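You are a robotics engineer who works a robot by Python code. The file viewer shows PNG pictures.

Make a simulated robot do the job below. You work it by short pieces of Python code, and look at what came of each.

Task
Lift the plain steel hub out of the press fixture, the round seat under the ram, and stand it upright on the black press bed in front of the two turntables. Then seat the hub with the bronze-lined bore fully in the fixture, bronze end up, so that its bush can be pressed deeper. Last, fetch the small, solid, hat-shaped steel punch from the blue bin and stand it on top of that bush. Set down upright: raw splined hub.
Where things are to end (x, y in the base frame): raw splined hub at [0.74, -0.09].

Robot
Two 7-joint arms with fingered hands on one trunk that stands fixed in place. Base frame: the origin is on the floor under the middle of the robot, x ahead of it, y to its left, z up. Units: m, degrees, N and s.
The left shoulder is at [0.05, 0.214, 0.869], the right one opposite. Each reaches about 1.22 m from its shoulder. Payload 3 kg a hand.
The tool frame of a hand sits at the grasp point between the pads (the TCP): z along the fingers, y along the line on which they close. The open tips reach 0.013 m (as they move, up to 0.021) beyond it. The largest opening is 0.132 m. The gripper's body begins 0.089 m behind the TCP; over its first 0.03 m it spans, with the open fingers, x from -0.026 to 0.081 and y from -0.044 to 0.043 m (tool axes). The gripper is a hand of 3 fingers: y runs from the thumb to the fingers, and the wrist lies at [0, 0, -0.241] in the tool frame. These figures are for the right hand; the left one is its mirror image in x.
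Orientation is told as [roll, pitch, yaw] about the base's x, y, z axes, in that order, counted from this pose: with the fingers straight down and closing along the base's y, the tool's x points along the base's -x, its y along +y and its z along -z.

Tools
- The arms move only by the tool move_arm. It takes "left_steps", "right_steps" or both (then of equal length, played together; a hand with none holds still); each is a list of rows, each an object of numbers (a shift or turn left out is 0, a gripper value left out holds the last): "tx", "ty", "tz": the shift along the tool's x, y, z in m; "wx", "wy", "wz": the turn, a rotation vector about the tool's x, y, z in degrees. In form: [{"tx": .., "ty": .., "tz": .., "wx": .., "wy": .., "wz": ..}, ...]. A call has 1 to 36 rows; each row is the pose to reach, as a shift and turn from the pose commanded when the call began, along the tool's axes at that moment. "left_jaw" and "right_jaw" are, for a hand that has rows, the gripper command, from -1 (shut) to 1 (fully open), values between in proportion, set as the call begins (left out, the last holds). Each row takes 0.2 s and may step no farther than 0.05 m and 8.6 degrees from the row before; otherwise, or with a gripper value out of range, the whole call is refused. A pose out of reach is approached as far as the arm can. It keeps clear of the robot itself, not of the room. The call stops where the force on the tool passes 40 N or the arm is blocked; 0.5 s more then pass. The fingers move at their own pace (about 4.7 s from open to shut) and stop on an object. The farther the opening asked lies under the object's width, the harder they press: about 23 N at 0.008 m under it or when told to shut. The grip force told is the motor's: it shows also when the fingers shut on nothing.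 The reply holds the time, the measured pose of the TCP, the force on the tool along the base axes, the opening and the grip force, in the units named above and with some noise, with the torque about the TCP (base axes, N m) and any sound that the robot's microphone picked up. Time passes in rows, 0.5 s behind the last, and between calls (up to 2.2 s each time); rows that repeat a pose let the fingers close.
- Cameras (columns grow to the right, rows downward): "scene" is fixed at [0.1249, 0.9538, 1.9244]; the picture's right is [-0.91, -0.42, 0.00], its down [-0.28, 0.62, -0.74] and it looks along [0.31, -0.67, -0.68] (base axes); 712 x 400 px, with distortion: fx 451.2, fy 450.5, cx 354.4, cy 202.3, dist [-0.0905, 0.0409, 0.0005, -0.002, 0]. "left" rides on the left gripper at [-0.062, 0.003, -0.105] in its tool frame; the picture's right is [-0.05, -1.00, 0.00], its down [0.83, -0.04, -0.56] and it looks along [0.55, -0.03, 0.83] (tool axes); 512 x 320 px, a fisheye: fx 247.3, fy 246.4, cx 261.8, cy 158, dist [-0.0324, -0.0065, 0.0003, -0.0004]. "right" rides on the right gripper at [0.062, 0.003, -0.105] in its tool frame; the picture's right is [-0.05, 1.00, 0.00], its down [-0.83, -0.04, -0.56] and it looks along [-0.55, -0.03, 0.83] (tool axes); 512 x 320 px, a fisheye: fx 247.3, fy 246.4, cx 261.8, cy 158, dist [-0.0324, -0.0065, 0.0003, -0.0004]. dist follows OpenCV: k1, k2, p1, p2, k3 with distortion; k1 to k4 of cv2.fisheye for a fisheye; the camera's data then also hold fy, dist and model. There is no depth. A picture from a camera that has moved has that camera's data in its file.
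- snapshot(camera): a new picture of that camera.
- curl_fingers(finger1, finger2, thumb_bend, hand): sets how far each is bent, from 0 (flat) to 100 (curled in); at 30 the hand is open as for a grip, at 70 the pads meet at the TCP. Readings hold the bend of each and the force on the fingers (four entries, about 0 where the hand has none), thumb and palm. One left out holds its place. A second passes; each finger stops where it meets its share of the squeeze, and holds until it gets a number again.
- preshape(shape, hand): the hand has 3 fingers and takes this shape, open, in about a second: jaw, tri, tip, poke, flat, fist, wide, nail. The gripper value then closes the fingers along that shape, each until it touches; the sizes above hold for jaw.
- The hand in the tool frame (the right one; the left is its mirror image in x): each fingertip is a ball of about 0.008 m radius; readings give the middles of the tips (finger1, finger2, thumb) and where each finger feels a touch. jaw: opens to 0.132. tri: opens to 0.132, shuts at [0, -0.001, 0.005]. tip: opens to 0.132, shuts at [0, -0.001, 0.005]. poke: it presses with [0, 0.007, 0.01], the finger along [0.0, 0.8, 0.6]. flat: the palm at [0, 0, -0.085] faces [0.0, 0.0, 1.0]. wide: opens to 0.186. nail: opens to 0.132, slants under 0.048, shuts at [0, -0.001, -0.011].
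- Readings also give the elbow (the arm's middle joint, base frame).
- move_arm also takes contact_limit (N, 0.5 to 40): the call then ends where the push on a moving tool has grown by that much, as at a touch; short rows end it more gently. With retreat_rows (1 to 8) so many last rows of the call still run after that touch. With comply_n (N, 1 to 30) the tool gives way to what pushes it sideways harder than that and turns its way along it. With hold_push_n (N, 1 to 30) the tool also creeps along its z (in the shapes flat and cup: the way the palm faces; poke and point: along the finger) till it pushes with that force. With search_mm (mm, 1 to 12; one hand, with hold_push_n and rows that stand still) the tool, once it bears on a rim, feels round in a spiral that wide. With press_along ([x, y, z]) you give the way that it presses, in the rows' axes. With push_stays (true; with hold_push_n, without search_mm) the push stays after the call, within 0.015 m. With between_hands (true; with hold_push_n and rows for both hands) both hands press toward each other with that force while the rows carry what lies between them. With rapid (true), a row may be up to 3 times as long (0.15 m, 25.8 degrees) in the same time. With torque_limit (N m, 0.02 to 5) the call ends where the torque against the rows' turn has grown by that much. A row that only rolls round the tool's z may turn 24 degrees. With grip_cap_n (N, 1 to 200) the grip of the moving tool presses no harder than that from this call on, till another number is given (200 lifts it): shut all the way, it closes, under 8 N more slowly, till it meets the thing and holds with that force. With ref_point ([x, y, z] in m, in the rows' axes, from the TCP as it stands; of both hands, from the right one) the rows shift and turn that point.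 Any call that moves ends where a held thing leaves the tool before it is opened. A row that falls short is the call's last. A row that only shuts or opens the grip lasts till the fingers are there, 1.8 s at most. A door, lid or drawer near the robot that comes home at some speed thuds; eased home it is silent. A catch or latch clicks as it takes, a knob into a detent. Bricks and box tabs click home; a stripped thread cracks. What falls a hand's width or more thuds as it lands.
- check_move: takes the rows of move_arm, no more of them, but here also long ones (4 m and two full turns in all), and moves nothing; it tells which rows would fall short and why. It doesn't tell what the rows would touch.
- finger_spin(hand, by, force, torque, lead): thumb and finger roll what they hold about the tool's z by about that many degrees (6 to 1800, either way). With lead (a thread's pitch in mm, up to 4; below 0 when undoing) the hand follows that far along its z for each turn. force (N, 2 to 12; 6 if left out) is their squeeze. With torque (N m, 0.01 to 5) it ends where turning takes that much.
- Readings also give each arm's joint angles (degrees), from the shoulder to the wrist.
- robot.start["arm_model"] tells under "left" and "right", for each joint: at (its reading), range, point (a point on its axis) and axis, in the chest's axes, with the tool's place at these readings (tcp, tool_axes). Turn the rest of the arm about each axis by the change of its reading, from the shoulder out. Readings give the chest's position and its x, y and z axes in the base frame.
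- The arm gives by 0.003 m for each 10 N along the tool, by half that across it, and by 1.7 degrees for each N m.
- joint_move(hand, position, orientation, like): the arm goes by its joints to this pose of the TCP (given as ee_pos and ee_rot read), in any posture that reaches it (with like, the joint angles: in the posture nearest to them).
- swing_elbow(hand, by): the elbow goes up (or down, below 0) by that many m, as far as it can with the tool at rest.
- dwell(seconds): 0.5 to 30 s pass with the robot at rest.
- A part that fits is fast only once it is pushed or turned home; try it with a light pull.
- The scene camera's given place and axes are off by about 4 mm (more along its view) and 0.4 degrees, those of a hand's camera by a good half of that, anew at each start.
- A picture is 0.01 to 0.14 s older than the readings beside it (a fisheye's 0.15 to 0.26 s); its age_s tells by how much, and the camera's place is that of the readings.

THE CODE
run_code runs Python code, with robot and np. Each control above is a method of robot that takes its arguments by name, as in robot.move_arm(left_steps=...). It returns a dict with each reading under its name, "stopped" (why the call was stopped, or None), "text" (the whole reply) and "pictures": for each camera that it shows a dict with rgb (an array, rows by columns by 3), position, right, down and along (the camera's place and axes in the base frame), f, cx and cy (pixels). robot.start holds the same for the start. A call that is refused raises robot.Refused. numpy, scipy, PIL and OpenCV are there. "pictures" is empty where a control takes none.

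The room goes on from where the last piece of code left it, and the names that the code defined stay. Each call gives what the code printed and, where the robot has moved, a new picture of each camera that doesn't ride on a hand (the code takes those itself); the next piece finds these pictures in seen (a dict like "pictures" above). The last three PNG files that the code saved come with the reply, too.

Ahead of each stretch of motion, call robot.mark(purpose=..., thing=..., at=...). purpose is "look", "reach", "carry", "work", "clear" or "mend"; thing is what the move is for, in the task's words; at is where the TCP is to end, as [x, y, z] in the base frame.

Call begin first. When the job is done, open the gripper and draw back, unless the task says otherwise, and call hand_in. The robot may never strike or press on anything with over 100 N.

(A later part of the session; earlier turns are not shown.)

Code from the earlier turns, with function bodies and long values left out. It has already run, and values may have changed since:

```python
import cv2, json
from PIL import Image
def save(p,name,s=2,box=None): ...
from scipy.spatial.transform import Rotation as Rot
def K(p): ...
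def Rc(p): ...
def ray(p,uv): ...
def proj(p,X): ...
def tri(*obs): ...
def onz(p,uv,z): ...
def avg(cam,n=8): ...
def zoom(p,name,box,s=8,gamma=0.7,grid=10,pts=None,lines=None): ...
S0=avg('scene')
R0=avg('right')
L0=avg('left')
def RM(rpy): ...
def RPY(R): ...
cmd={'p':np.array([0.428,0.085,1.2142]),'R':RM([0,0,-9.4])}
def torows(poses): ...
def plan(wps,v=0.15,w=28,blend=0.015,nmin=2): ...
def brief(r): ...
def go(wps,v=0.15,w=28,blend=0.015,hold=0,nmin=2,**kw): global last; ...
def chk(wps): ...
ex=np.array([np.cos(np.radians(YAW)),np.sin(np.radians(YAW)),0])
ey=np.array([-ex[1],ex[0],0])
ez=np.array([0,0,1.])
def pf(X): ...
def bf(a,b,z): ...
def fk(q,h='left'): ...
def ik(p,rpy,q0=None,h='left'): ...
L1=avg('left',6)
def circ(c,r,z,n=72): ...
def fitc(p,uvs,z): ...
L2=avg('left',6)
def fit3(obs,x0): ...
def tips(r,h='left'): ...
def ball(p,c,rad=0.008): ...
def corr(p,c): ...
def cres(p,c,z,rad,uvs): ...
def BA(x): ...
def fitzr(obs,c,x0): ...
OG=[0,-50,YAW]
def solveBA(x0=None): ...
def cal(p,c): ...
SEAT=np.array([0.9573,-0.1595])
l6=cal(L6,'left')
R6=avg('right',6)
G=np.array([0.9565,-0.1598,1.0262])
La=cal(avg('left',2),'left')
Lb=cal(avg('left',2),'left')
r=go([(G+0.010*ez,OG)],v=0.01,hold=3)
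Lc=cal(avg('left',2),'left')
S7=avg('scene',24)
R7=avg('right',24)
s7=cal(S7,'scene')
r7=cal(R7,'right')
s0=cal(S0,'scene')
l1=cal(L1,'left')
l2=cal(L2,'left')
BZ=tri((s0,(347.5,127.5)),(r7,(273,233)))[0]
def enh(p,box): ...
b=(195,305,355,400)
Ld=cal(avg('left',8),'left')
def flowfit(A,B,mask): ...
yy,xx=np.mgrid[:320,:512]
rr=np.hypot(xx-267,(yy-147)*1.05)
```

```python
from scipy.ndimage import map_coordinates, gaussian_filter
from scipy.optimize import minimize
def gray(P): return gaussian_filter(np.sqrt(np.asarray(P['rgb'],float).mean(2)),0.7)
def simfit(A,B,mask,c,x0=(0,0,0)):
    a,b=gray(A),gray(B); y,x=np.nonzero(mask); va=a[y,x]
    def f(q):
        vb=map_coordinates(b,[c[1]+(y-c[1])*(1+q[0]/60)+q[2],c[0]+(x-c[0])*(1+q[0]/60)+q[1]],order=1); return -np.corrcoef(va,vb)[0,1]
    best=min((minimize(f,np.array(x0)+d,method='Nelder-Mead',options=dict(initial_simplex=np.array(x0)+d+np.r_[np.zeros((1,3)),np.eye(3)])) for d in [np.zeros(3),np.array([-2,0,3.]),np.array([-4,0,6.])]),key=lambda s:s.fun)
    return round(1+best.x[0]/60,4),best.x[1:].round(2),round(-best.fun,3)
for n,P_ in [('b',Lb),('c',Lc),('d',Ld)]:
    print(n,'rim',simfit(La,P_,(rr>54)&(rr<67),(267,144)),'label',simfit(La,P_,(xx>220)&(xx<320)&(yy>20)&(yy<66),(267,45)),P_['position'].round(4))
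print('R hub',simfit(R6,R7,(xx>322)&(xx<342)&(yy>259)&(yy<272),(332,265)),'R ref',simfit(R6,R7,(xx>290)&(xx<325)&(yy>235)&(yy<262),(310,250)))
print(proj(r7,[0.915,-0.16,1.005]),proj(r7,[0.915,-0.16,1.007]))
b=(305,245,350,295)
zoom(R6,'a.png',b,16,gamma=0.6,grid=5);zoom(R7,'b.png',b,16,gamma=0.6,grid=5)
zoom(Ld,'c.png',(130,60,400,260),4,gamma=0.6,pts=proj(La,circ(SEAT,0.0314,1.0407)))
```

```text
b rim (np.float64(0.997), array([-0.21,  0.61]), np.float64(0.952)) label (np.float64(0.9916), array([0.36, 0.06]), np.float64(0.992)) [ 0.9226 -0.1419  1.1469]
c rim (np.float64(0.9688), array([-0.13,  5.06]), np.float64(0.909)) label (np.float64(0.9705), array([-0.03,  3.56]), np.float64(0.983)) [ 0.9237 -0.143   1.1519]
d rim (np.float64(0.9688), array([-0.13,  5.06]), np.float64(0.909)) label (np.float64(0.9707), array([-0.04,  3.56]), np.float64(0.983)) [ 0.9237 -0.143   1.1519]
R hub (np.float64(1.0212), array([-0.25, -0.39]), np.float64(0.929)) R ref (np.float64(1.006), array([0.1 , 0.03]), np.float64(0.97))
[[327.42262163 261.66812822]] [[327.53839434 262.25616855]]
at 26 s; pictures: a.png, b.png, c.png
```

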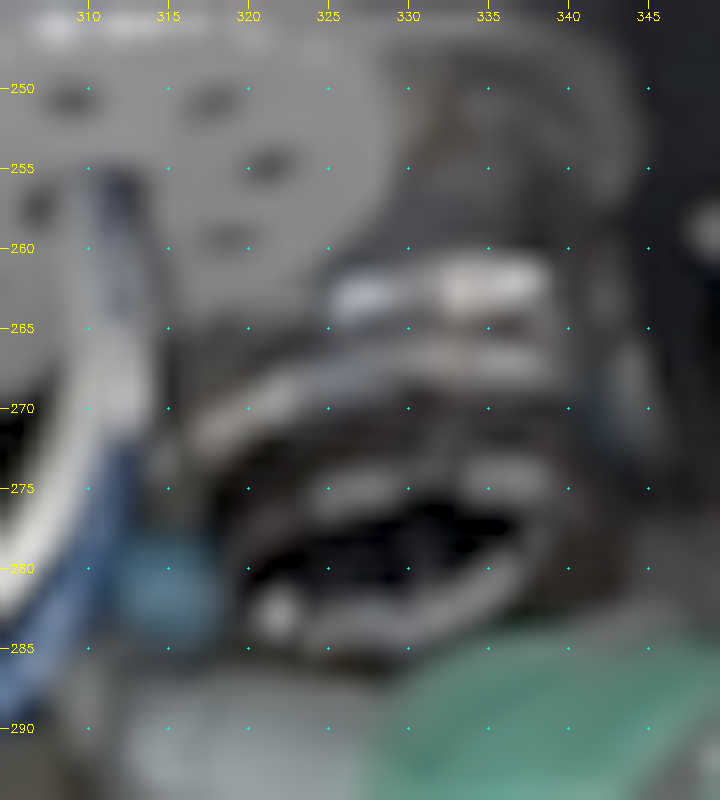

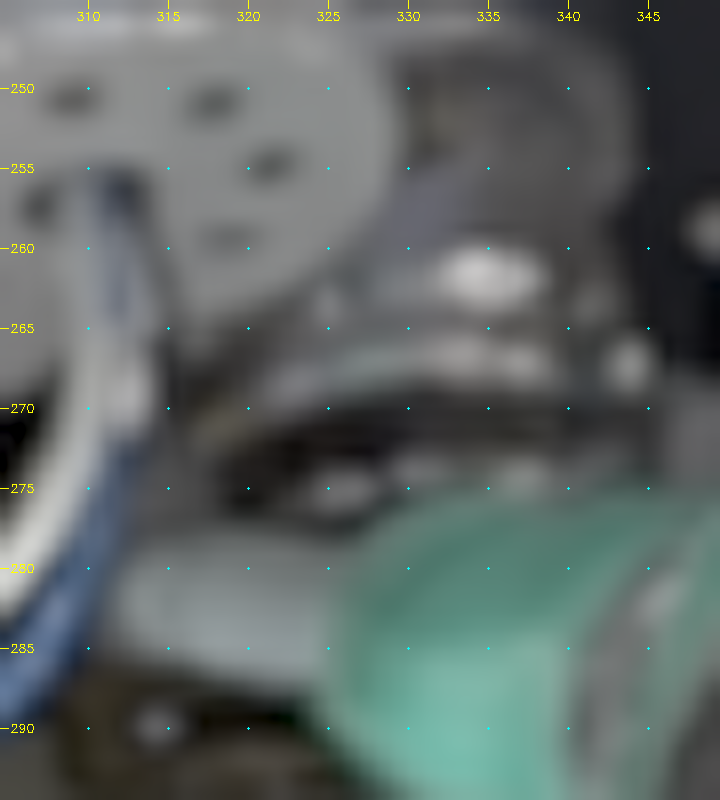

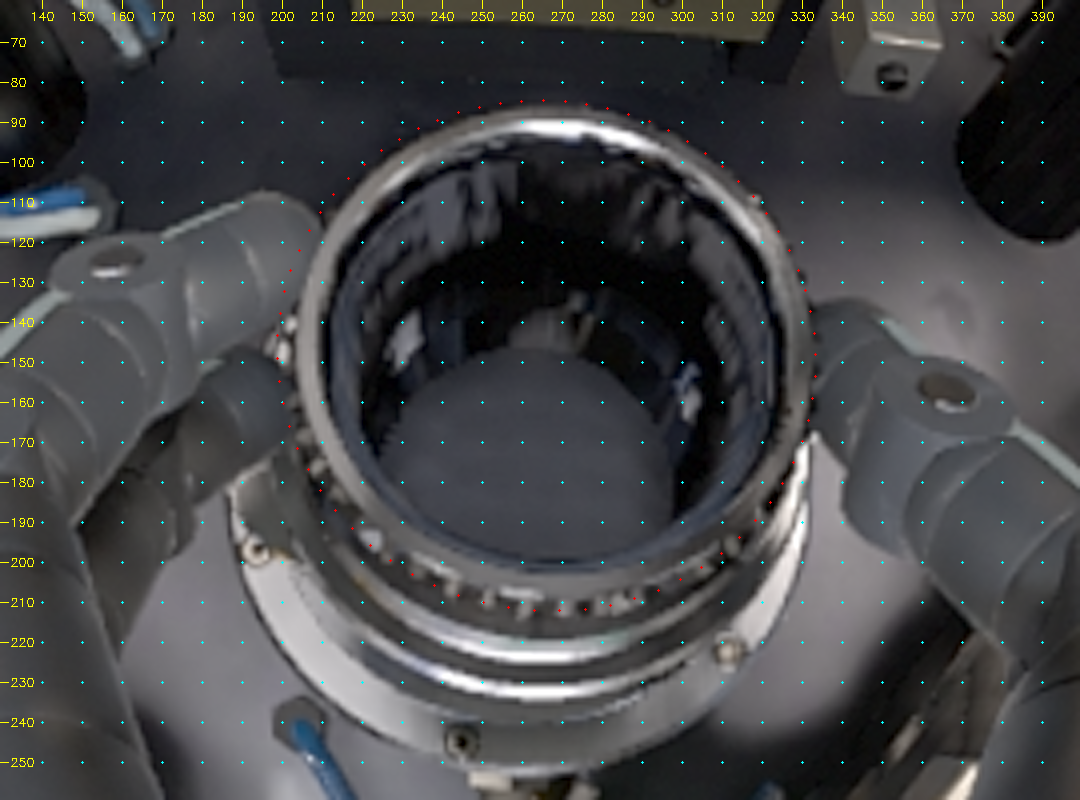

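```python
# hand camera in the tool frame
TC=dict(L0); TC['position']=np.array([-0.062,0.003,-0.105]); TC['right']=np.array([-0.0514,-0.9987,-0.001]);TC['down']=np.array([0.83,-0.0422,-0.5562]);TC['along']=np.array([0.5555,-0.0294,0.831]); TC=cal(TC,'left')
def onx(uv,x):
    o,d=ray(TC,uv); return (o+d*(x-o[0])/d[0]).round(4)
for n,f_,t_ in [('132',[(104.5,170.5),(117,129.5)],[(419.5,200),(410,159.5)]),('103',[(100.5,172),(130.5,127.5)],[(429,204),(396,157.5)]),('62',[(156,125.5)],[(366,157)]),('20',[(153.5,159.5),(207,122)],[(386.5,190),(323,153)])]:
    print(n,[onx(u,-0.022) for u in f_],[onx(u,-0.0105) for u in t_])
zoom(Ld,'a.png',(0,0,512,320),3,gamma=0.55,grid=20)
zoom(S7,'b.png',(410,30,480,130),10,gamma=0.8)
for a,b in [((272,163),(284,267)),((310,125),(348,194)),((280,170),(297,279)),((216,182),(209,276)),((265,199),(265,297))]:
    X=tri((l1,a),(l2,b));print(X,pf(X[0]))
```

```text
132 [array([-0.022 ,  0.0566, -0.0507]), array([-0.022 ,  0.0672, -0.0225])] [array([-0.0105, -0.0571, -0.0476]), array([-0.0105, -0.0678, -0.019 ])]
103 [array([-0.022 ,  0.0578, -0.0517]), array([-0.022 ,  0.0609, -0.0207])] [array([-0.0105, -0.0609, -0.0502]), array([-0.0105, -0.0596, -0.0179])]
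62 [array([-0.022 ,  0.049 , -0.0189])] [array([-0.0105, -0.0423, -0.0187])]
20 [array([-0.022 ,  0.0404, -0.0431]), array([-0.022 ,  0.0275, -0.0151])] [array([-0.0105, -0.0434, -0.0413]), array([-0.0105, -0.022 , -0.017 ])]
(array([ 0.8524, -0.1448,  1.0234]), [0.0007, 0.0007]) [-0.1042 -0.019   1.0234]
(array([ 0.8844, -0.2009,  1.0285]), [0.0006, 0.0006]) [-0.0562 -0.0622  1.0285]
(array([ 0.8422, -0.1503,  1.0242]), [0.0007, 0.0007]) [-0.1122 -0.0274  1.0242]
(array([ 0.8598, -0.0859,  0.9864]), [0.0058, 0.0058]) [-0.1157  0.0393  0.9864]
(array([ 0.8286, -0.1299,  0.9788]), [0.0014, 0.0014]) [-0.1315 -0.0123  0.9788]
at 26 s; pictures: a.png, b.png
```

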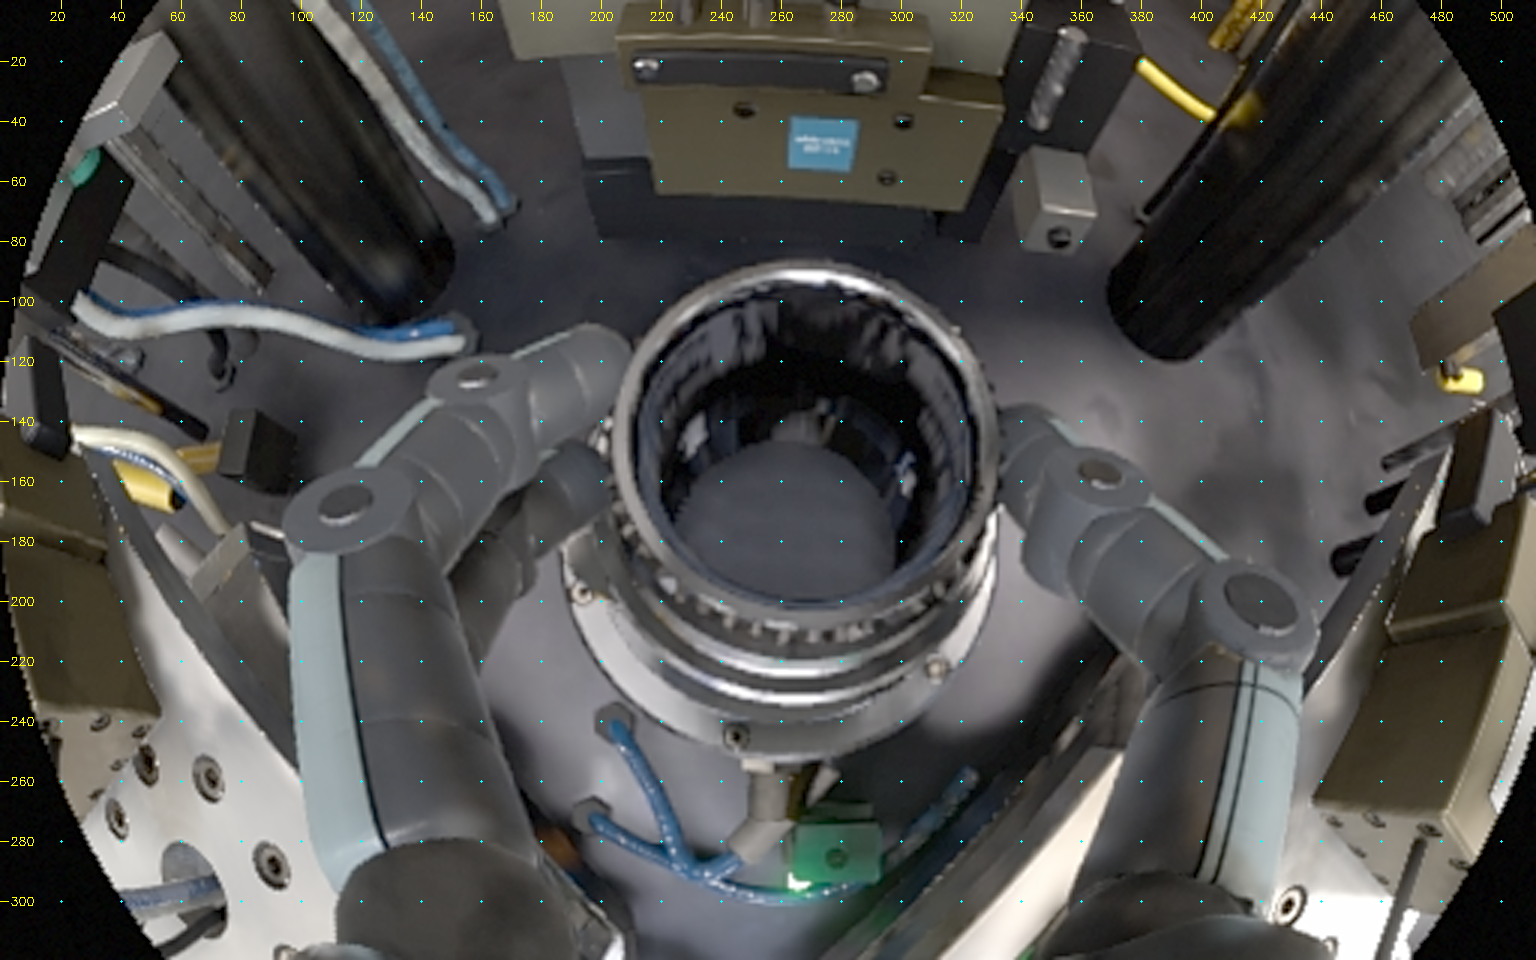

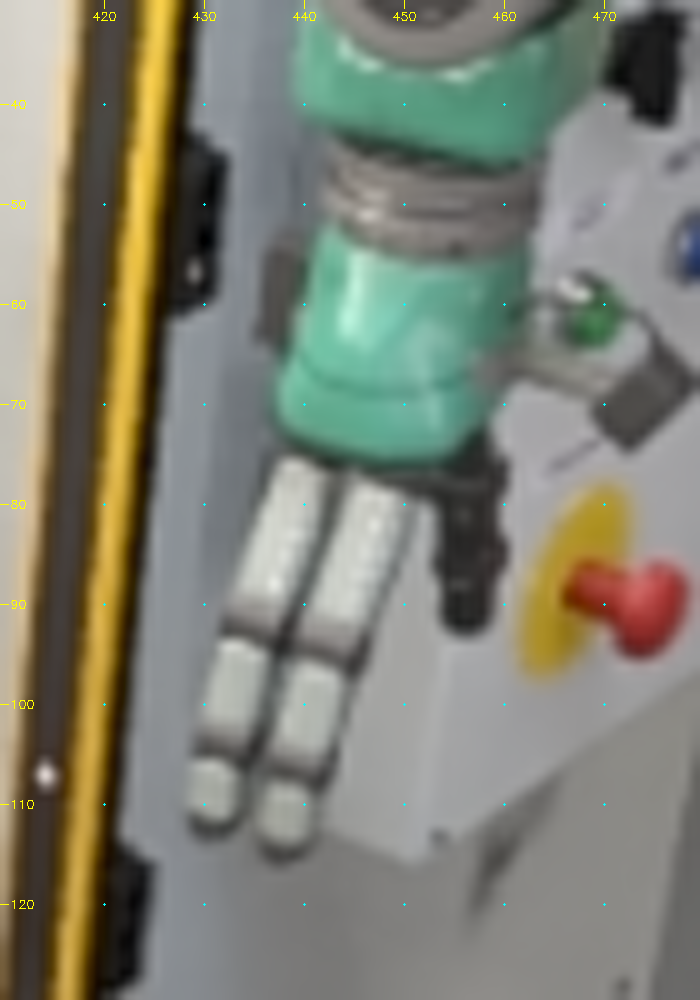

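```python
for top,bot in [((229.3,110.3),(229.5,123.3)),((223,107.5),(224.5,122))]:
    X=onz(l1,top,1.005); zs=np.arange(0.96,1.0,0.0005); P_=proj(l1,[[X[0],X[1],z] for z in zs]); i=np.abs(P_[:,1]-bot[1]).argmin(); print(pf(X),zs[i],P_[i])
def topview(p,c,z,name,half=0.07,n=840,gamma=0.6,extra=None):
    g=np.linspace(half,-half,n); A,B=np.meshgrid(g,g,indexing='ij')
    X=np.r_[c[:2],z]+A.reshape(-1,1)*ex+B.reshape(-1,1)*ey; uv=proj(p,X).reshape(n,n,2).astype(np.float32)
    im=cv2.remap(np.asarray(p['rgb'],np.float32),uv[...,0],uv[...,1],cv2.INTER_CUBIC); im=np.ascontiguousarray((255*(np.clip(im,0,255)/255)**gamma).astype(np.uint8))
    k=int(half/0.01)
    for i in range(-k,k+1):
        for j in range(-k,k+1): cv2.circle(im,(int(round((half-j*.01)/2/half*(n-1))),int(round((half-i*.01)/2/half*(n-1)))),2 if (i%5==0 and j%5==0) else 1,(255,0,0) if i==0 or j==0 else (0,255,255),-1)
    for rad in (extra or []): cv2.circle(im,(n//2,n//2),int(round(rad/half*n/2)),(0,255,0),1)
    Image.fromarray(im).save(name)
topview(l6,SEAT,1.005,'a.png');topview(l2,SEAT,1.005,'b.png')
for pit in (-40,-43,-46):
  for yaw in (-24,):
    o=[0,pit,yaw]; print(pit,yaw)
    chk([([0.954,-0.158,1.0],o),([0.954,-0.158,0.981],o),([0.954,-0.158,1.03],o),([0.954,-0.158,1.05],o),([0.935,-0.15,1.09],o),([0.91,-0.14,1.105],o),([0.74,-0.09,1.105],o),([0.74,-0.09,0.97],o)])
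```

```text
[-0.0237  0.0357  1.005 ] 0.9744999999999984 [230.76578774 123.2614772 ]
[-0.0194  0.0443  1.005 ] 0.9709999999999988 [225.12483725 121.92933448]
-40 -24
left hand would fall short: row 1, 2, 3, 4, 5 (row 1: the arm can't take that pose from this posture; short by 0.009 m and 3.0 degrees; another posture of the arm reaches the last pose)
left fingertips at the last pose, as now bent (base frame): [[0.767, -0.062, 0.973], [0.752, -0.05, 0.958], [0.727, -0.128, 0.966]]
-43 -24
left hand would fall short: row 3, 4, 5 (row 3: the arm can't take that pose from this posture; short by 0.013 m and 0.0 degrees; another posture of the arm reaches the last pose)
left fingertips at the last pose, as now bent (base frame): [[0.766, -0.062, 0.974], [0.752, -0.05, 0.958], [0.727, -0.128, 0.966]]
-46 -24
every row is in reach
left fingertips at the last pose, as now bent (base frame): [[0.766, -0.062, 0.975], [0.753, -0.05, 0.957], [0.727, -0.129, 0.967]]
at 26 s; pictures: scene, a.png, b.png
```

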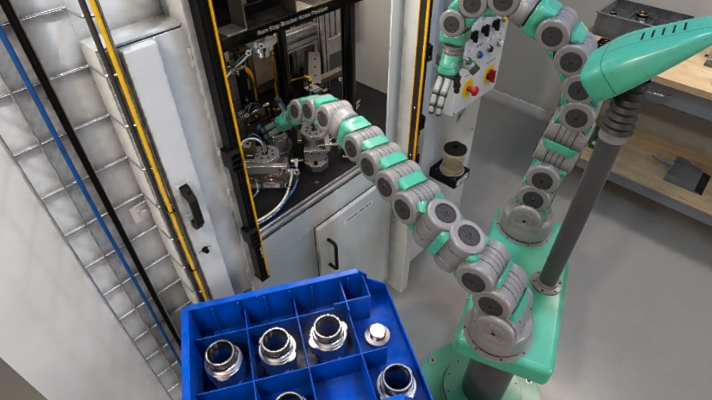

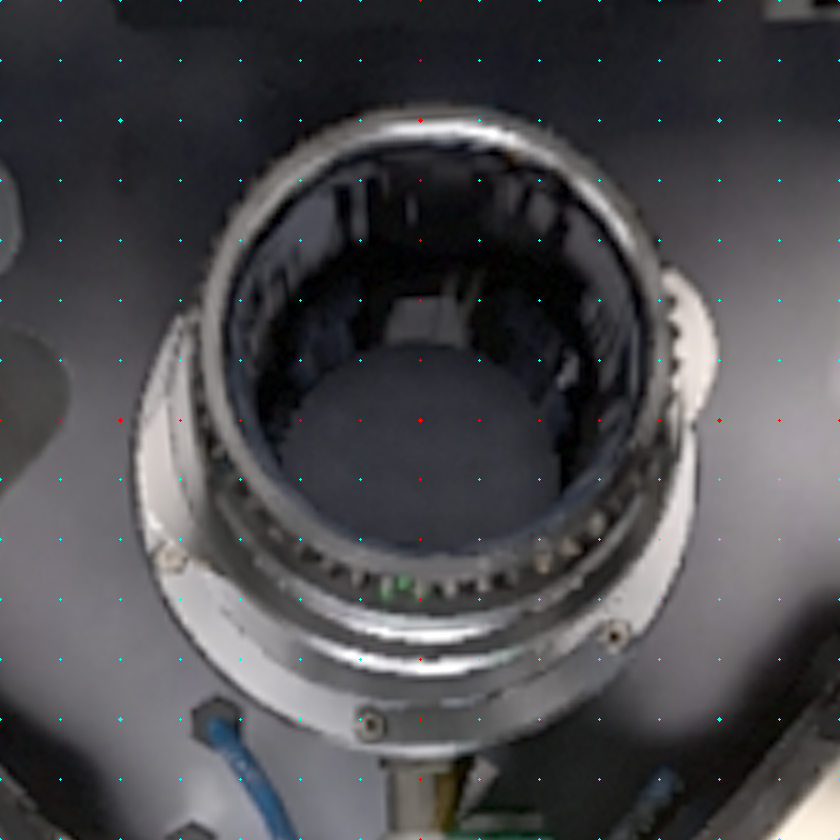

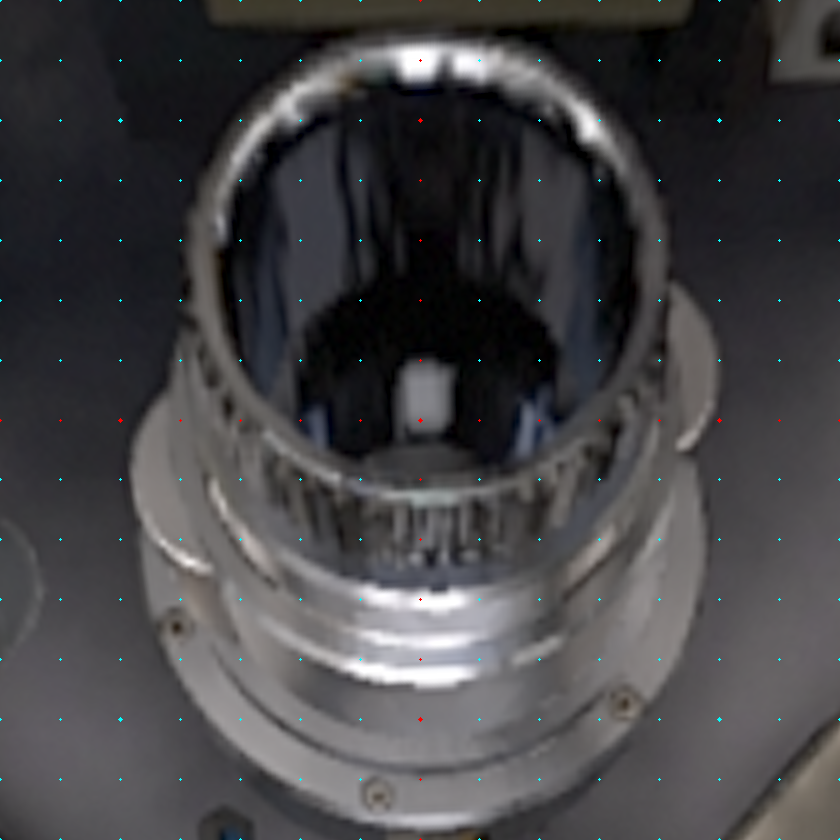

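```python
o=[0,-46,-19]
chk([([0.95,-0.157,1.0],o),([0.95,-0.157,0.99],o),([0.95,-0.157,1.045],o),([0.93,-0.15,1.09],o),([0.90,-0.14,1.115],o),([0.733,-0.088,1.115],o),([0.733,-0.088,0.98],o)])
def about(c,deg,dz=0):
    Rz=Rot.from_euler('z',deg,degrees=True).as_matrix(); c=np.r_[c[:2],0]
    return (c+Rz@(cmd['p']-c)+dz*ez,Rz@cmd['R'])
robot.mark(purpose='mend',thing='plain steel hub: turn its lugs for a firmer grip',at=[0.957,-0.16,1.032])
r=go([about([0.9585,-0.160],-4,-0.003),about([0.9585,-0.160],-14,-0.0035)],w=9,blend=0.004,contact_limit=15)
Le=cal(avg('left',4),'left'); topview(Le,SEAT,1.005,'a.png')
```

```text
every row is in reach
left fingertips at the last pose, as now bent (base frame): [[0.757, -0.058, 0.985], [0.742, -0.048, 0.967], [0.723, -0.128, 0.977]]
stopped: None t 28.5
   left_ee_pos [0.9574, -0.1612, 1.0331]
   left_ee_rot [0.0, -50.1, -31.7]
   left_force [-0.5, 1.1, -2.1]
   left_wrist_torque [0.03, 0.03, 0.2]
   left_opening 0.062
   left_grasp_force 23.1
   left_shape jaw
   left_bend [52.0, 49.0, 51.0]
   left_finger forces [11.8, 9.4, 0.0, 0.0, 20.0, 0.1]
   left_fingertips [[-0.0124, 0.0378, 0.005], [0.0123, 0.0426, 0.0055], [-0.0001, -0.0388, 0.0041]]
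   left_touch [[-0.011, 0.0323, 0.0044], [0.0109, 0.0373, 0.0066], [0.0005, -0.0326, 0.0028]]
   left_joint angles [-1.8, 24.7, -11.5, 0.2, 12.4, 18.0, 82.3]
   left_elbow [0.5501, 0.0652, 1.1859]
   cmd [ 0.9566 -0.1593  1.0327] [ -0.  -50.  -32.3]
at 28 s; pictures: scene, a.png
```

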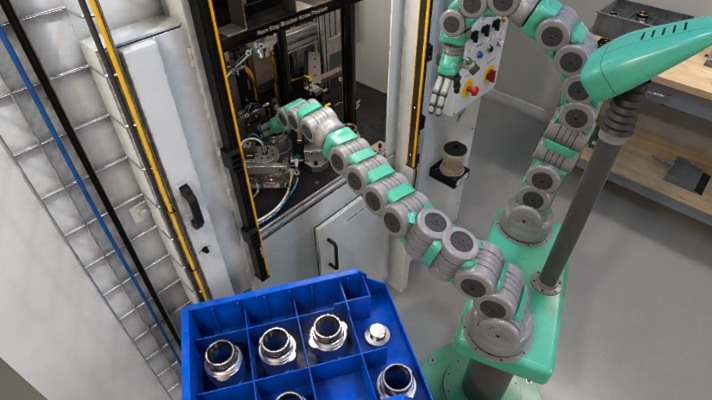

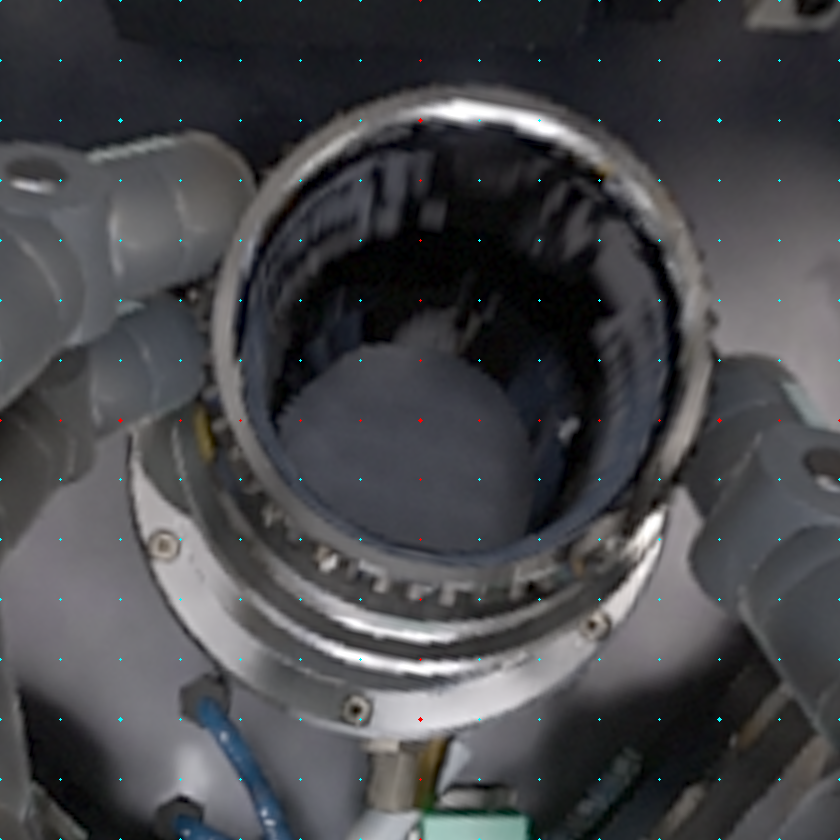

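```python
robot.mark(purpose='mend',thing='plain steel hub: grip it by its lugs',at=[0.95,-0.157,0.992])
r=robot.curl_fingers(finger1=20,finger2=20,thumb_bend=20,hand='left'); brief(r)
OG=[0,-46,-19]
r=go([([0.951,-0.1575,1.03],OG)],w=14,contact_limit=8)
Lf=cal(avg('left',6),'left'); rf=r; topview(Lf,SEAT,1.005,'a.png',extra=[0.05])
zoom(Lf,'b.png',(0,0,512,320),3,gamma=0.55,grid=20)
```

```text
stopped: None t 29.7
   left_ee_pos [0.9556, -0.1599, 1.0325]
   left_ee_rot [0.0, -49.9, -32.0]
   left_force [0.2, 0.6, 0.7]
   left_mean force [0.22, 0.44, -0.5]
   left_wrist_torque [0.0, -0.02, -0.01]
   left_opening 0.1167
   left_grasp_force 0.1
   left_shape fingers
   left_bend [33.0, 32.0, 36.0]
   left_finger forces [0.0, 0.0, 0.0, 0.0, 0.0, 0.0]
   left_fingertips [[-0.0121, 0.0679, 0.0047], [0.0118, 0.0708, 0.0038], [0.0001, -0.0627, 0.006]]
   left_joint angles [-1.3, 24.6, -11.7, 0.3, 12.9, 18.0, 82.0]
   left_elbow [0.5493, 0.0664, 1.1903]
stopped: None t 31.7
   left_ee_pos [0.9518, -0.1606, 1.0287]
   left_ee_rot [-0.2, -45.7, -19.0]
   left_force [0.3, 0.1, 0.1]
   left_wrist_torque [0.03, 0.0, 0.02]
   left_opening 0.1549
   left_grasp_force 0.1
   left_shape fingers
   left_bend [20.0, 20.0, 20.0]
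   left_finger forces [0.0, 0.0, 0.0, 0.0, 0.0, 0.0]
   left_fingertips [[-0.0118, 0.0854, -0.0009], [0.0121, 0.0841, 0.0001], [-0.0001, -0.0845, -0.0008]]
   left_joint angles [-12.0, 24.7, -7.6, -0.2, -2.9, 20.3, 99.7]
   left_elbow [0.5353, 0.0179, 1.1942]
   cmd [ 0.951  -0.1575  1.03  ] [  0. -46. -19.]
at 32 s; pictures: scene, a.png, b.png
```

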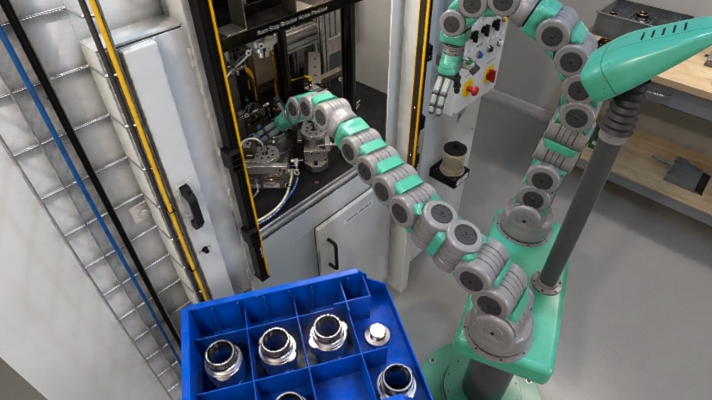

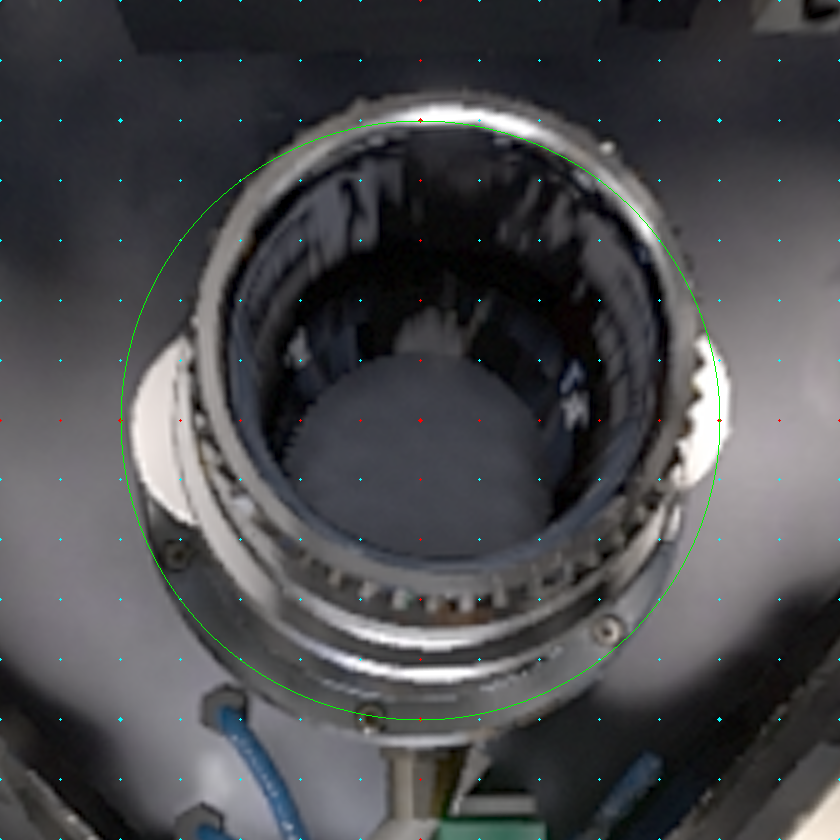

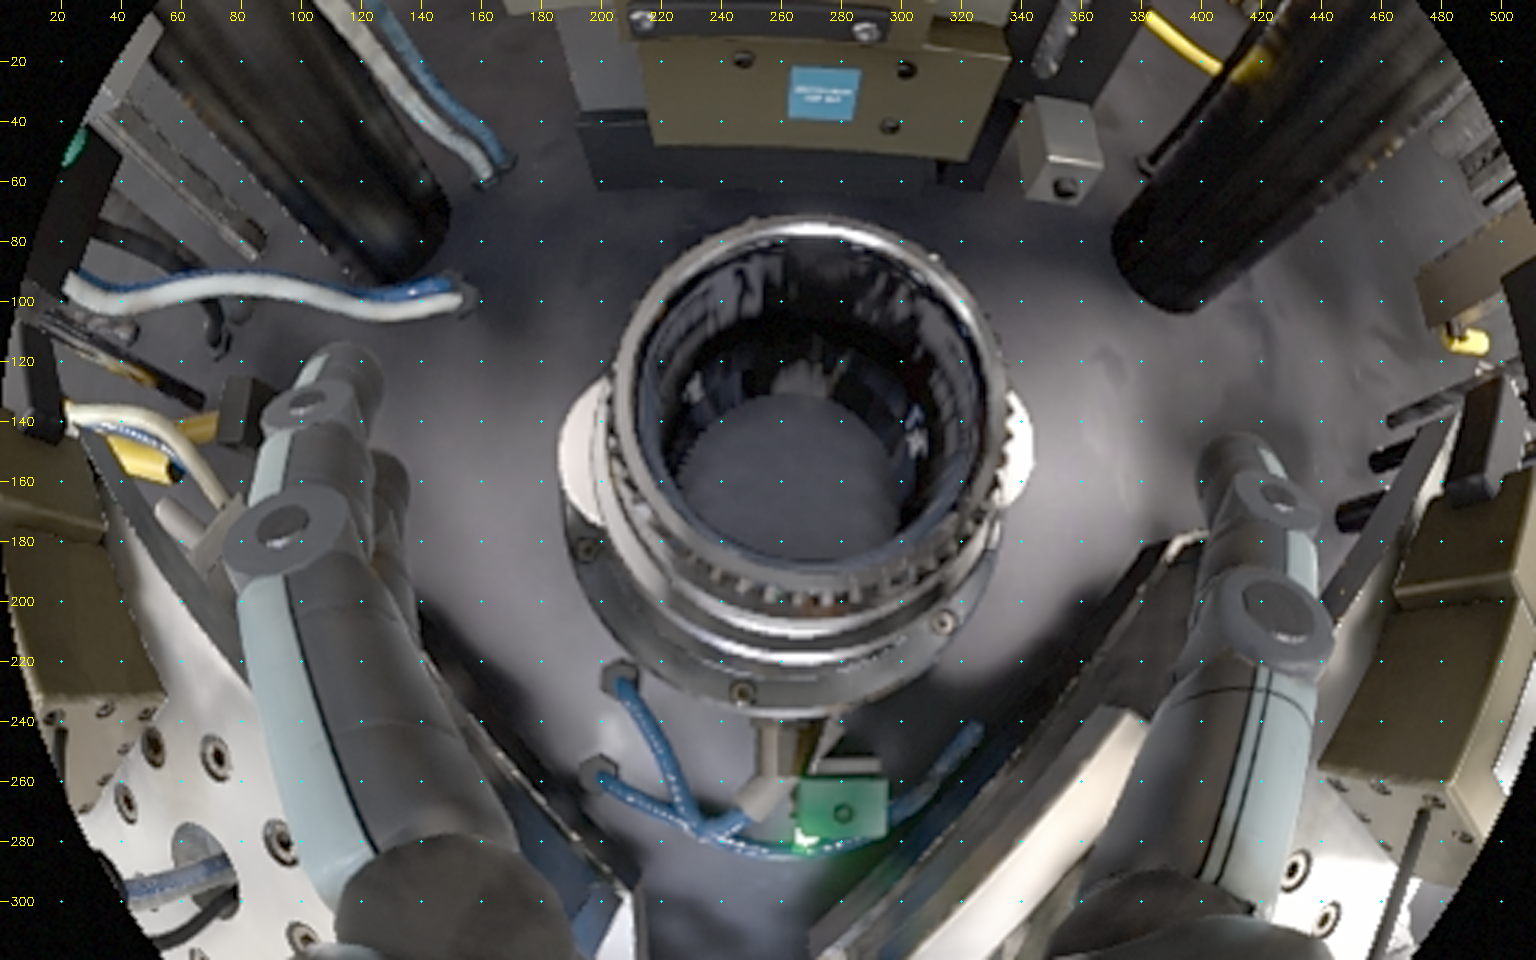

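```python
X=tri((l1,(310.5,124.5)),(l2,(348,194)),(Lf,(375,236)));print(X,pf(X[0]))
OG=[0,-48,-18.5]
chk([([0.961,-0.161,0.988],OG),([0.961,-0.161,1.04],OG),([0.94,-0.155,1.08],OG),([0.91,-0.145,1.11],OG)])
G=np.array([0.961,-0.161,0.988])
r=go([([0.956,-0.159,1.02],OG),(G,OG)],v=0.022,blend=0.005,left_jaw=0.70,contact_limit=6)
print(np.array([pf(t) for t in tips(r)]))
Lg=cal(avg('left',6),'left'); topview(Lg,SEAT,1.005,'a.png',extra=[0.05],half=0.08)
zoom(Lg,'b.png',(0,0,512,320),3,gamma=0.55,grid=20)
```

```text
(array([ 0.8865, -0.2035,  1.0238]), [0.0008, 0.0014, 0.0008]) [-0.0534 -0.064   1.0238]
every row is in reach
left fingertips at the last pose, as now bent (base frame): [[0.944, -0.068, 1.118], [0.929, -0.064, 1.101], [0.883, -0.227, 1.11]]
stopped: None t 34.4
   left_ee_pos [0.9598, -0.1619, 0.9884]
   left_ee_rot [0.1, -47.9, -18.5]
   left_force [0.6, -0.4, 1.0]
   left_wrist_torque [0.02, 0.0, 0.0]
   left_opening 0.1111
   left_grasp_force 0.2
   left_shape jaw
   left_bend [36.0, 36.0, 37.0]
   left_finger forces [0.1, 0.0, 0.1, 0.0, 0.0, 0.0]
   left_fingertips [[-0.0121, 0.0643, 0.0048], [0.0114, 0.064, 0.0052], [0.0, -0.0646, 0.0037]]
   left_joint angles [-11.7, 24.3, -8.0, 2.6, -4.2, 16.2, 102.0]
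   left_elbow [0.5347, 0.0173, 1.1835]
   cmd [ 0.961 -0.161  0.988] [  0.  -48.  -18.5]
[[ 0.0149  0.0628  0.9942]
 [-0.0005  0.0625  0.9765]
 [ 0.0057 -0.0661  0.9858]]
at 34 s; pictures: scene, a.png, b.png
```

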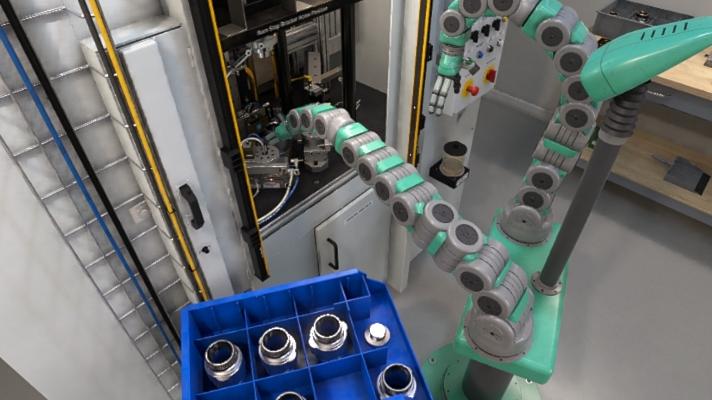

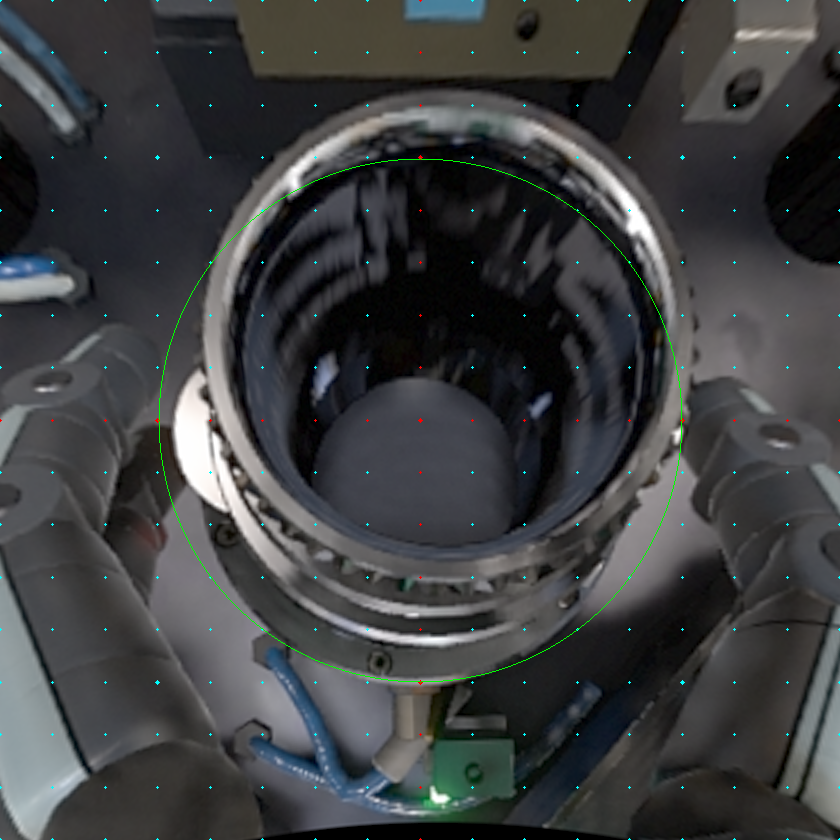

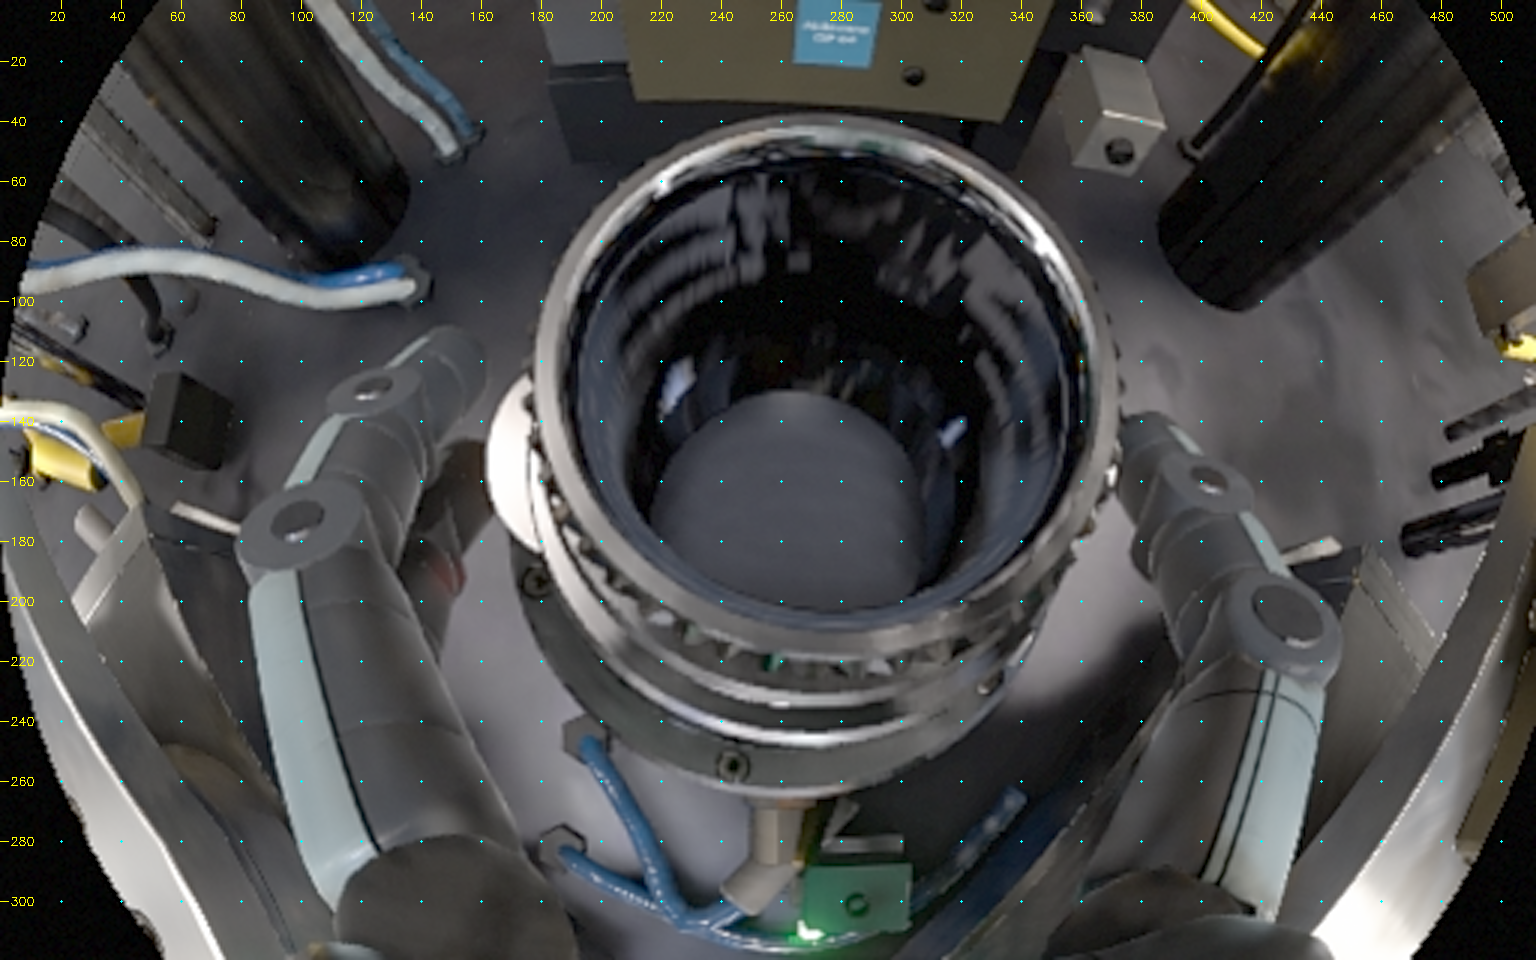

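```python
G=cmd['p']+0.0015*ex-0.002*ez
r=go([(G,OG)],hold=5,left_jaw=-1)
print(np.array([pf(t) for t in tips(r)]))
def touches(r): return np.array([pf(np.array(r['left_ee_pos'])+RM(r['left_ee_rot'])@np.array(t)) for t in r['left_touch'] if t is not None and len(t)==3])
print(touches(r))
Lh=cal(avg('left',3),'left'); zoom(Lh,'b.png',(80,20,450,290),3,gamma=0.55,grid=20)
```

```text
stopped: None t 37.2
   left_ee_pos [0.9609, -0.1629, 0.9872]
   left_ee_rot [-0.1, -47.8, -18.6]
   left_force [-3.5, 1.7, 1.9]
   left_mean force [-3.55, 2.19, 1.52]
   left_wrist_torque [0.0, 0.07, -0.09]
   left_opening 0.0896
   left_grasp_force 22.9
   left_shape jaw
   left_bend [45.0, 41.0, 43.0]
   left_finger forces [10.9, 12.9, 0.0, 0.1, 22.6, 0.1]
   left_fingertips [[-0.012, 0.0495, 0.0056], [0.0121, 0.0558, 0.0052], [0.001, -0.0547, 0.0045]]
   left_touch [[-0.009, 0.0492, -0.0031], [0.0124, 0.0504, 0.0051], [0.0009, -0.049, 0.0023]]
   left_joint angles [-11.7, 24.5, -8.0, 2.3, -4.2, 16.4, 101.7]
   left_elbow [0.5374, 0.0179, 1.1799]
   cmd [ 0.9624 -0.1615  0.986 ] [  0.  -48.  -18.5]
[[ 0.017   0.0473  0.9923]
 [ 0.0006  0.0537  0.9747]
 [ 0.0068 -0.0568  0.9835]]
[[ 0.0086  0.0471  0.9959]
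 [ 0.0003  0.0483  0.9745]
 [ 0.0053 -0.0511  0.985 ]]
at 37 s; pictures: scene, b.png
```

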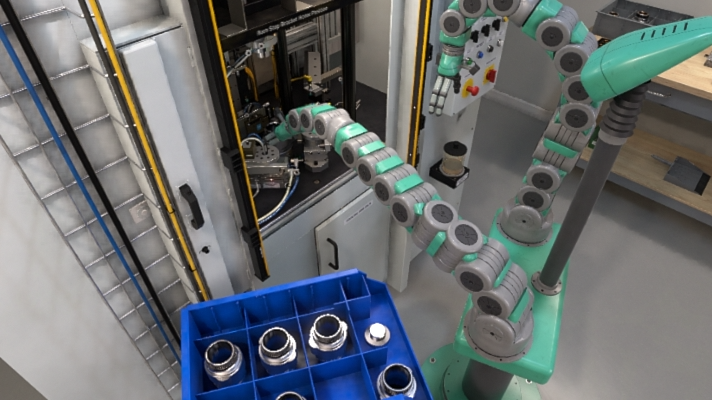

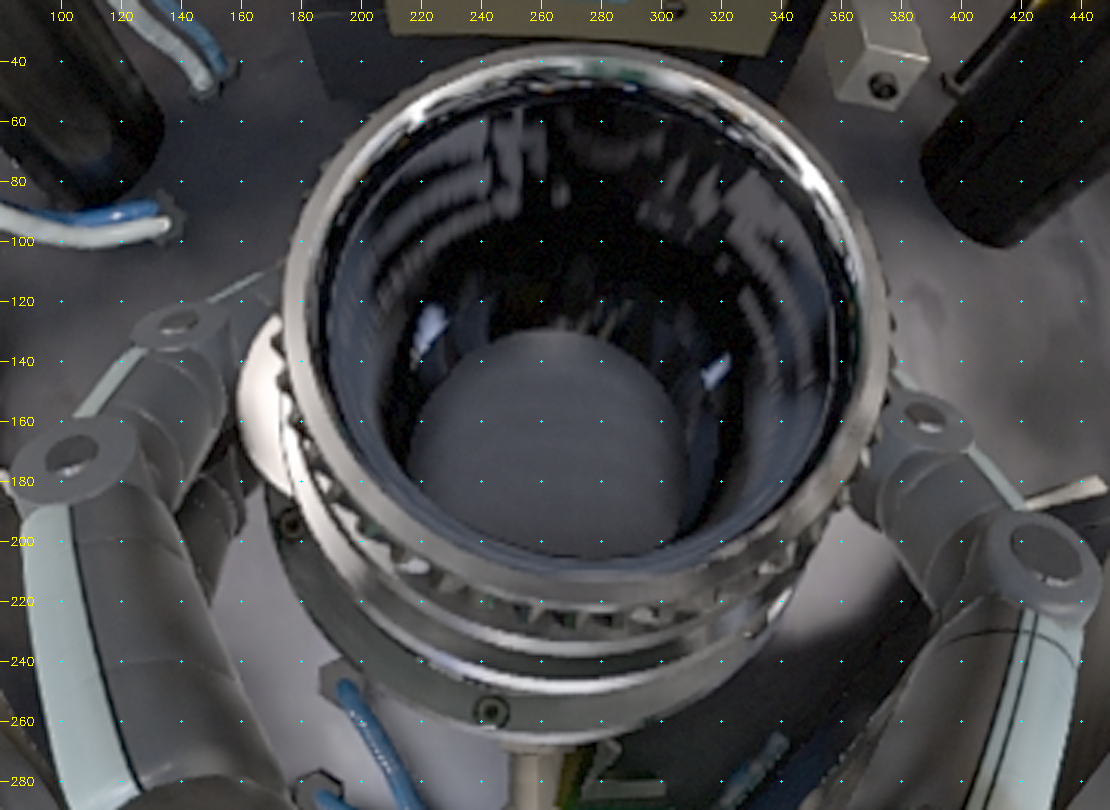

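```python
r=go([(G+0.011*ez-0.001*ex,OG)],v=0.012,hold=3)
print(touches(r))
Li=cal(avg('left',3),'left'); zoom(Li,'b.png',(80,20,450,290),3,gamma=0.55,grid=20)
rr2=np.hypot(xx-275,(yy-130)*1.04); M2=(rr2>87)&(rr2<102)
print(simfit(Lh,Li,M2,(275,130)),Lh['position'],Li['position'])
```

```text
stopped: None t 39.3
   left_ee_pos [0.9625, -0.1617, 0.9921]
   left_ee_rot [0.4, -47.7, -18.8]
   left_force [2.8, -0.7, -12.0]
   left_mean force [2.77, -1.46, -12.1]
   left_wrist_torque [0.14, -0.01, -0.06]
   left_opening 0.0871
   left_grasp_force 23.2
   left_shape jaw
   left_bend [46.0, 41.0, 44.0]
   left_finger forces [9.6, 11.8, 0.0, 0.1, 22.1, 0.0]
   left_fingertips [[-0.012, 0.0471, 0.0044], [0.0121, 0.0558, 0.0052], [0.0, -0.0545, 0.004]]
   left_touch [[-0.0088, 0.0453, -0.0017], [0.0115, 0.0516, 0.0049], [0.0008, -0.0479, -0.0013]]
   left_joint angles [-12.0, 24.7, -7.8, 1.8, -4.6, 17.0, 101.5]
   left_elbow [0.537, 0.0158, 1.179]
   cmd [ 0.9615 -0.1612  0.997 ] [  0.  -48.  -18.5]
[[ 0.0105  0.0448  1.    ]
 [ 0.0017  0.0512  0.9805]
 [ 0.004  -0.0484  0.9922]]
(np.float64(0.9678), array([-3.81, 13.21]), np.float64(0.779)) [ 0.93171427 -0.14644922  1.10556003] [ 0.93290598 -0.14634751  1.11217097]
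at 39 s; pictures: scene, b.png
```

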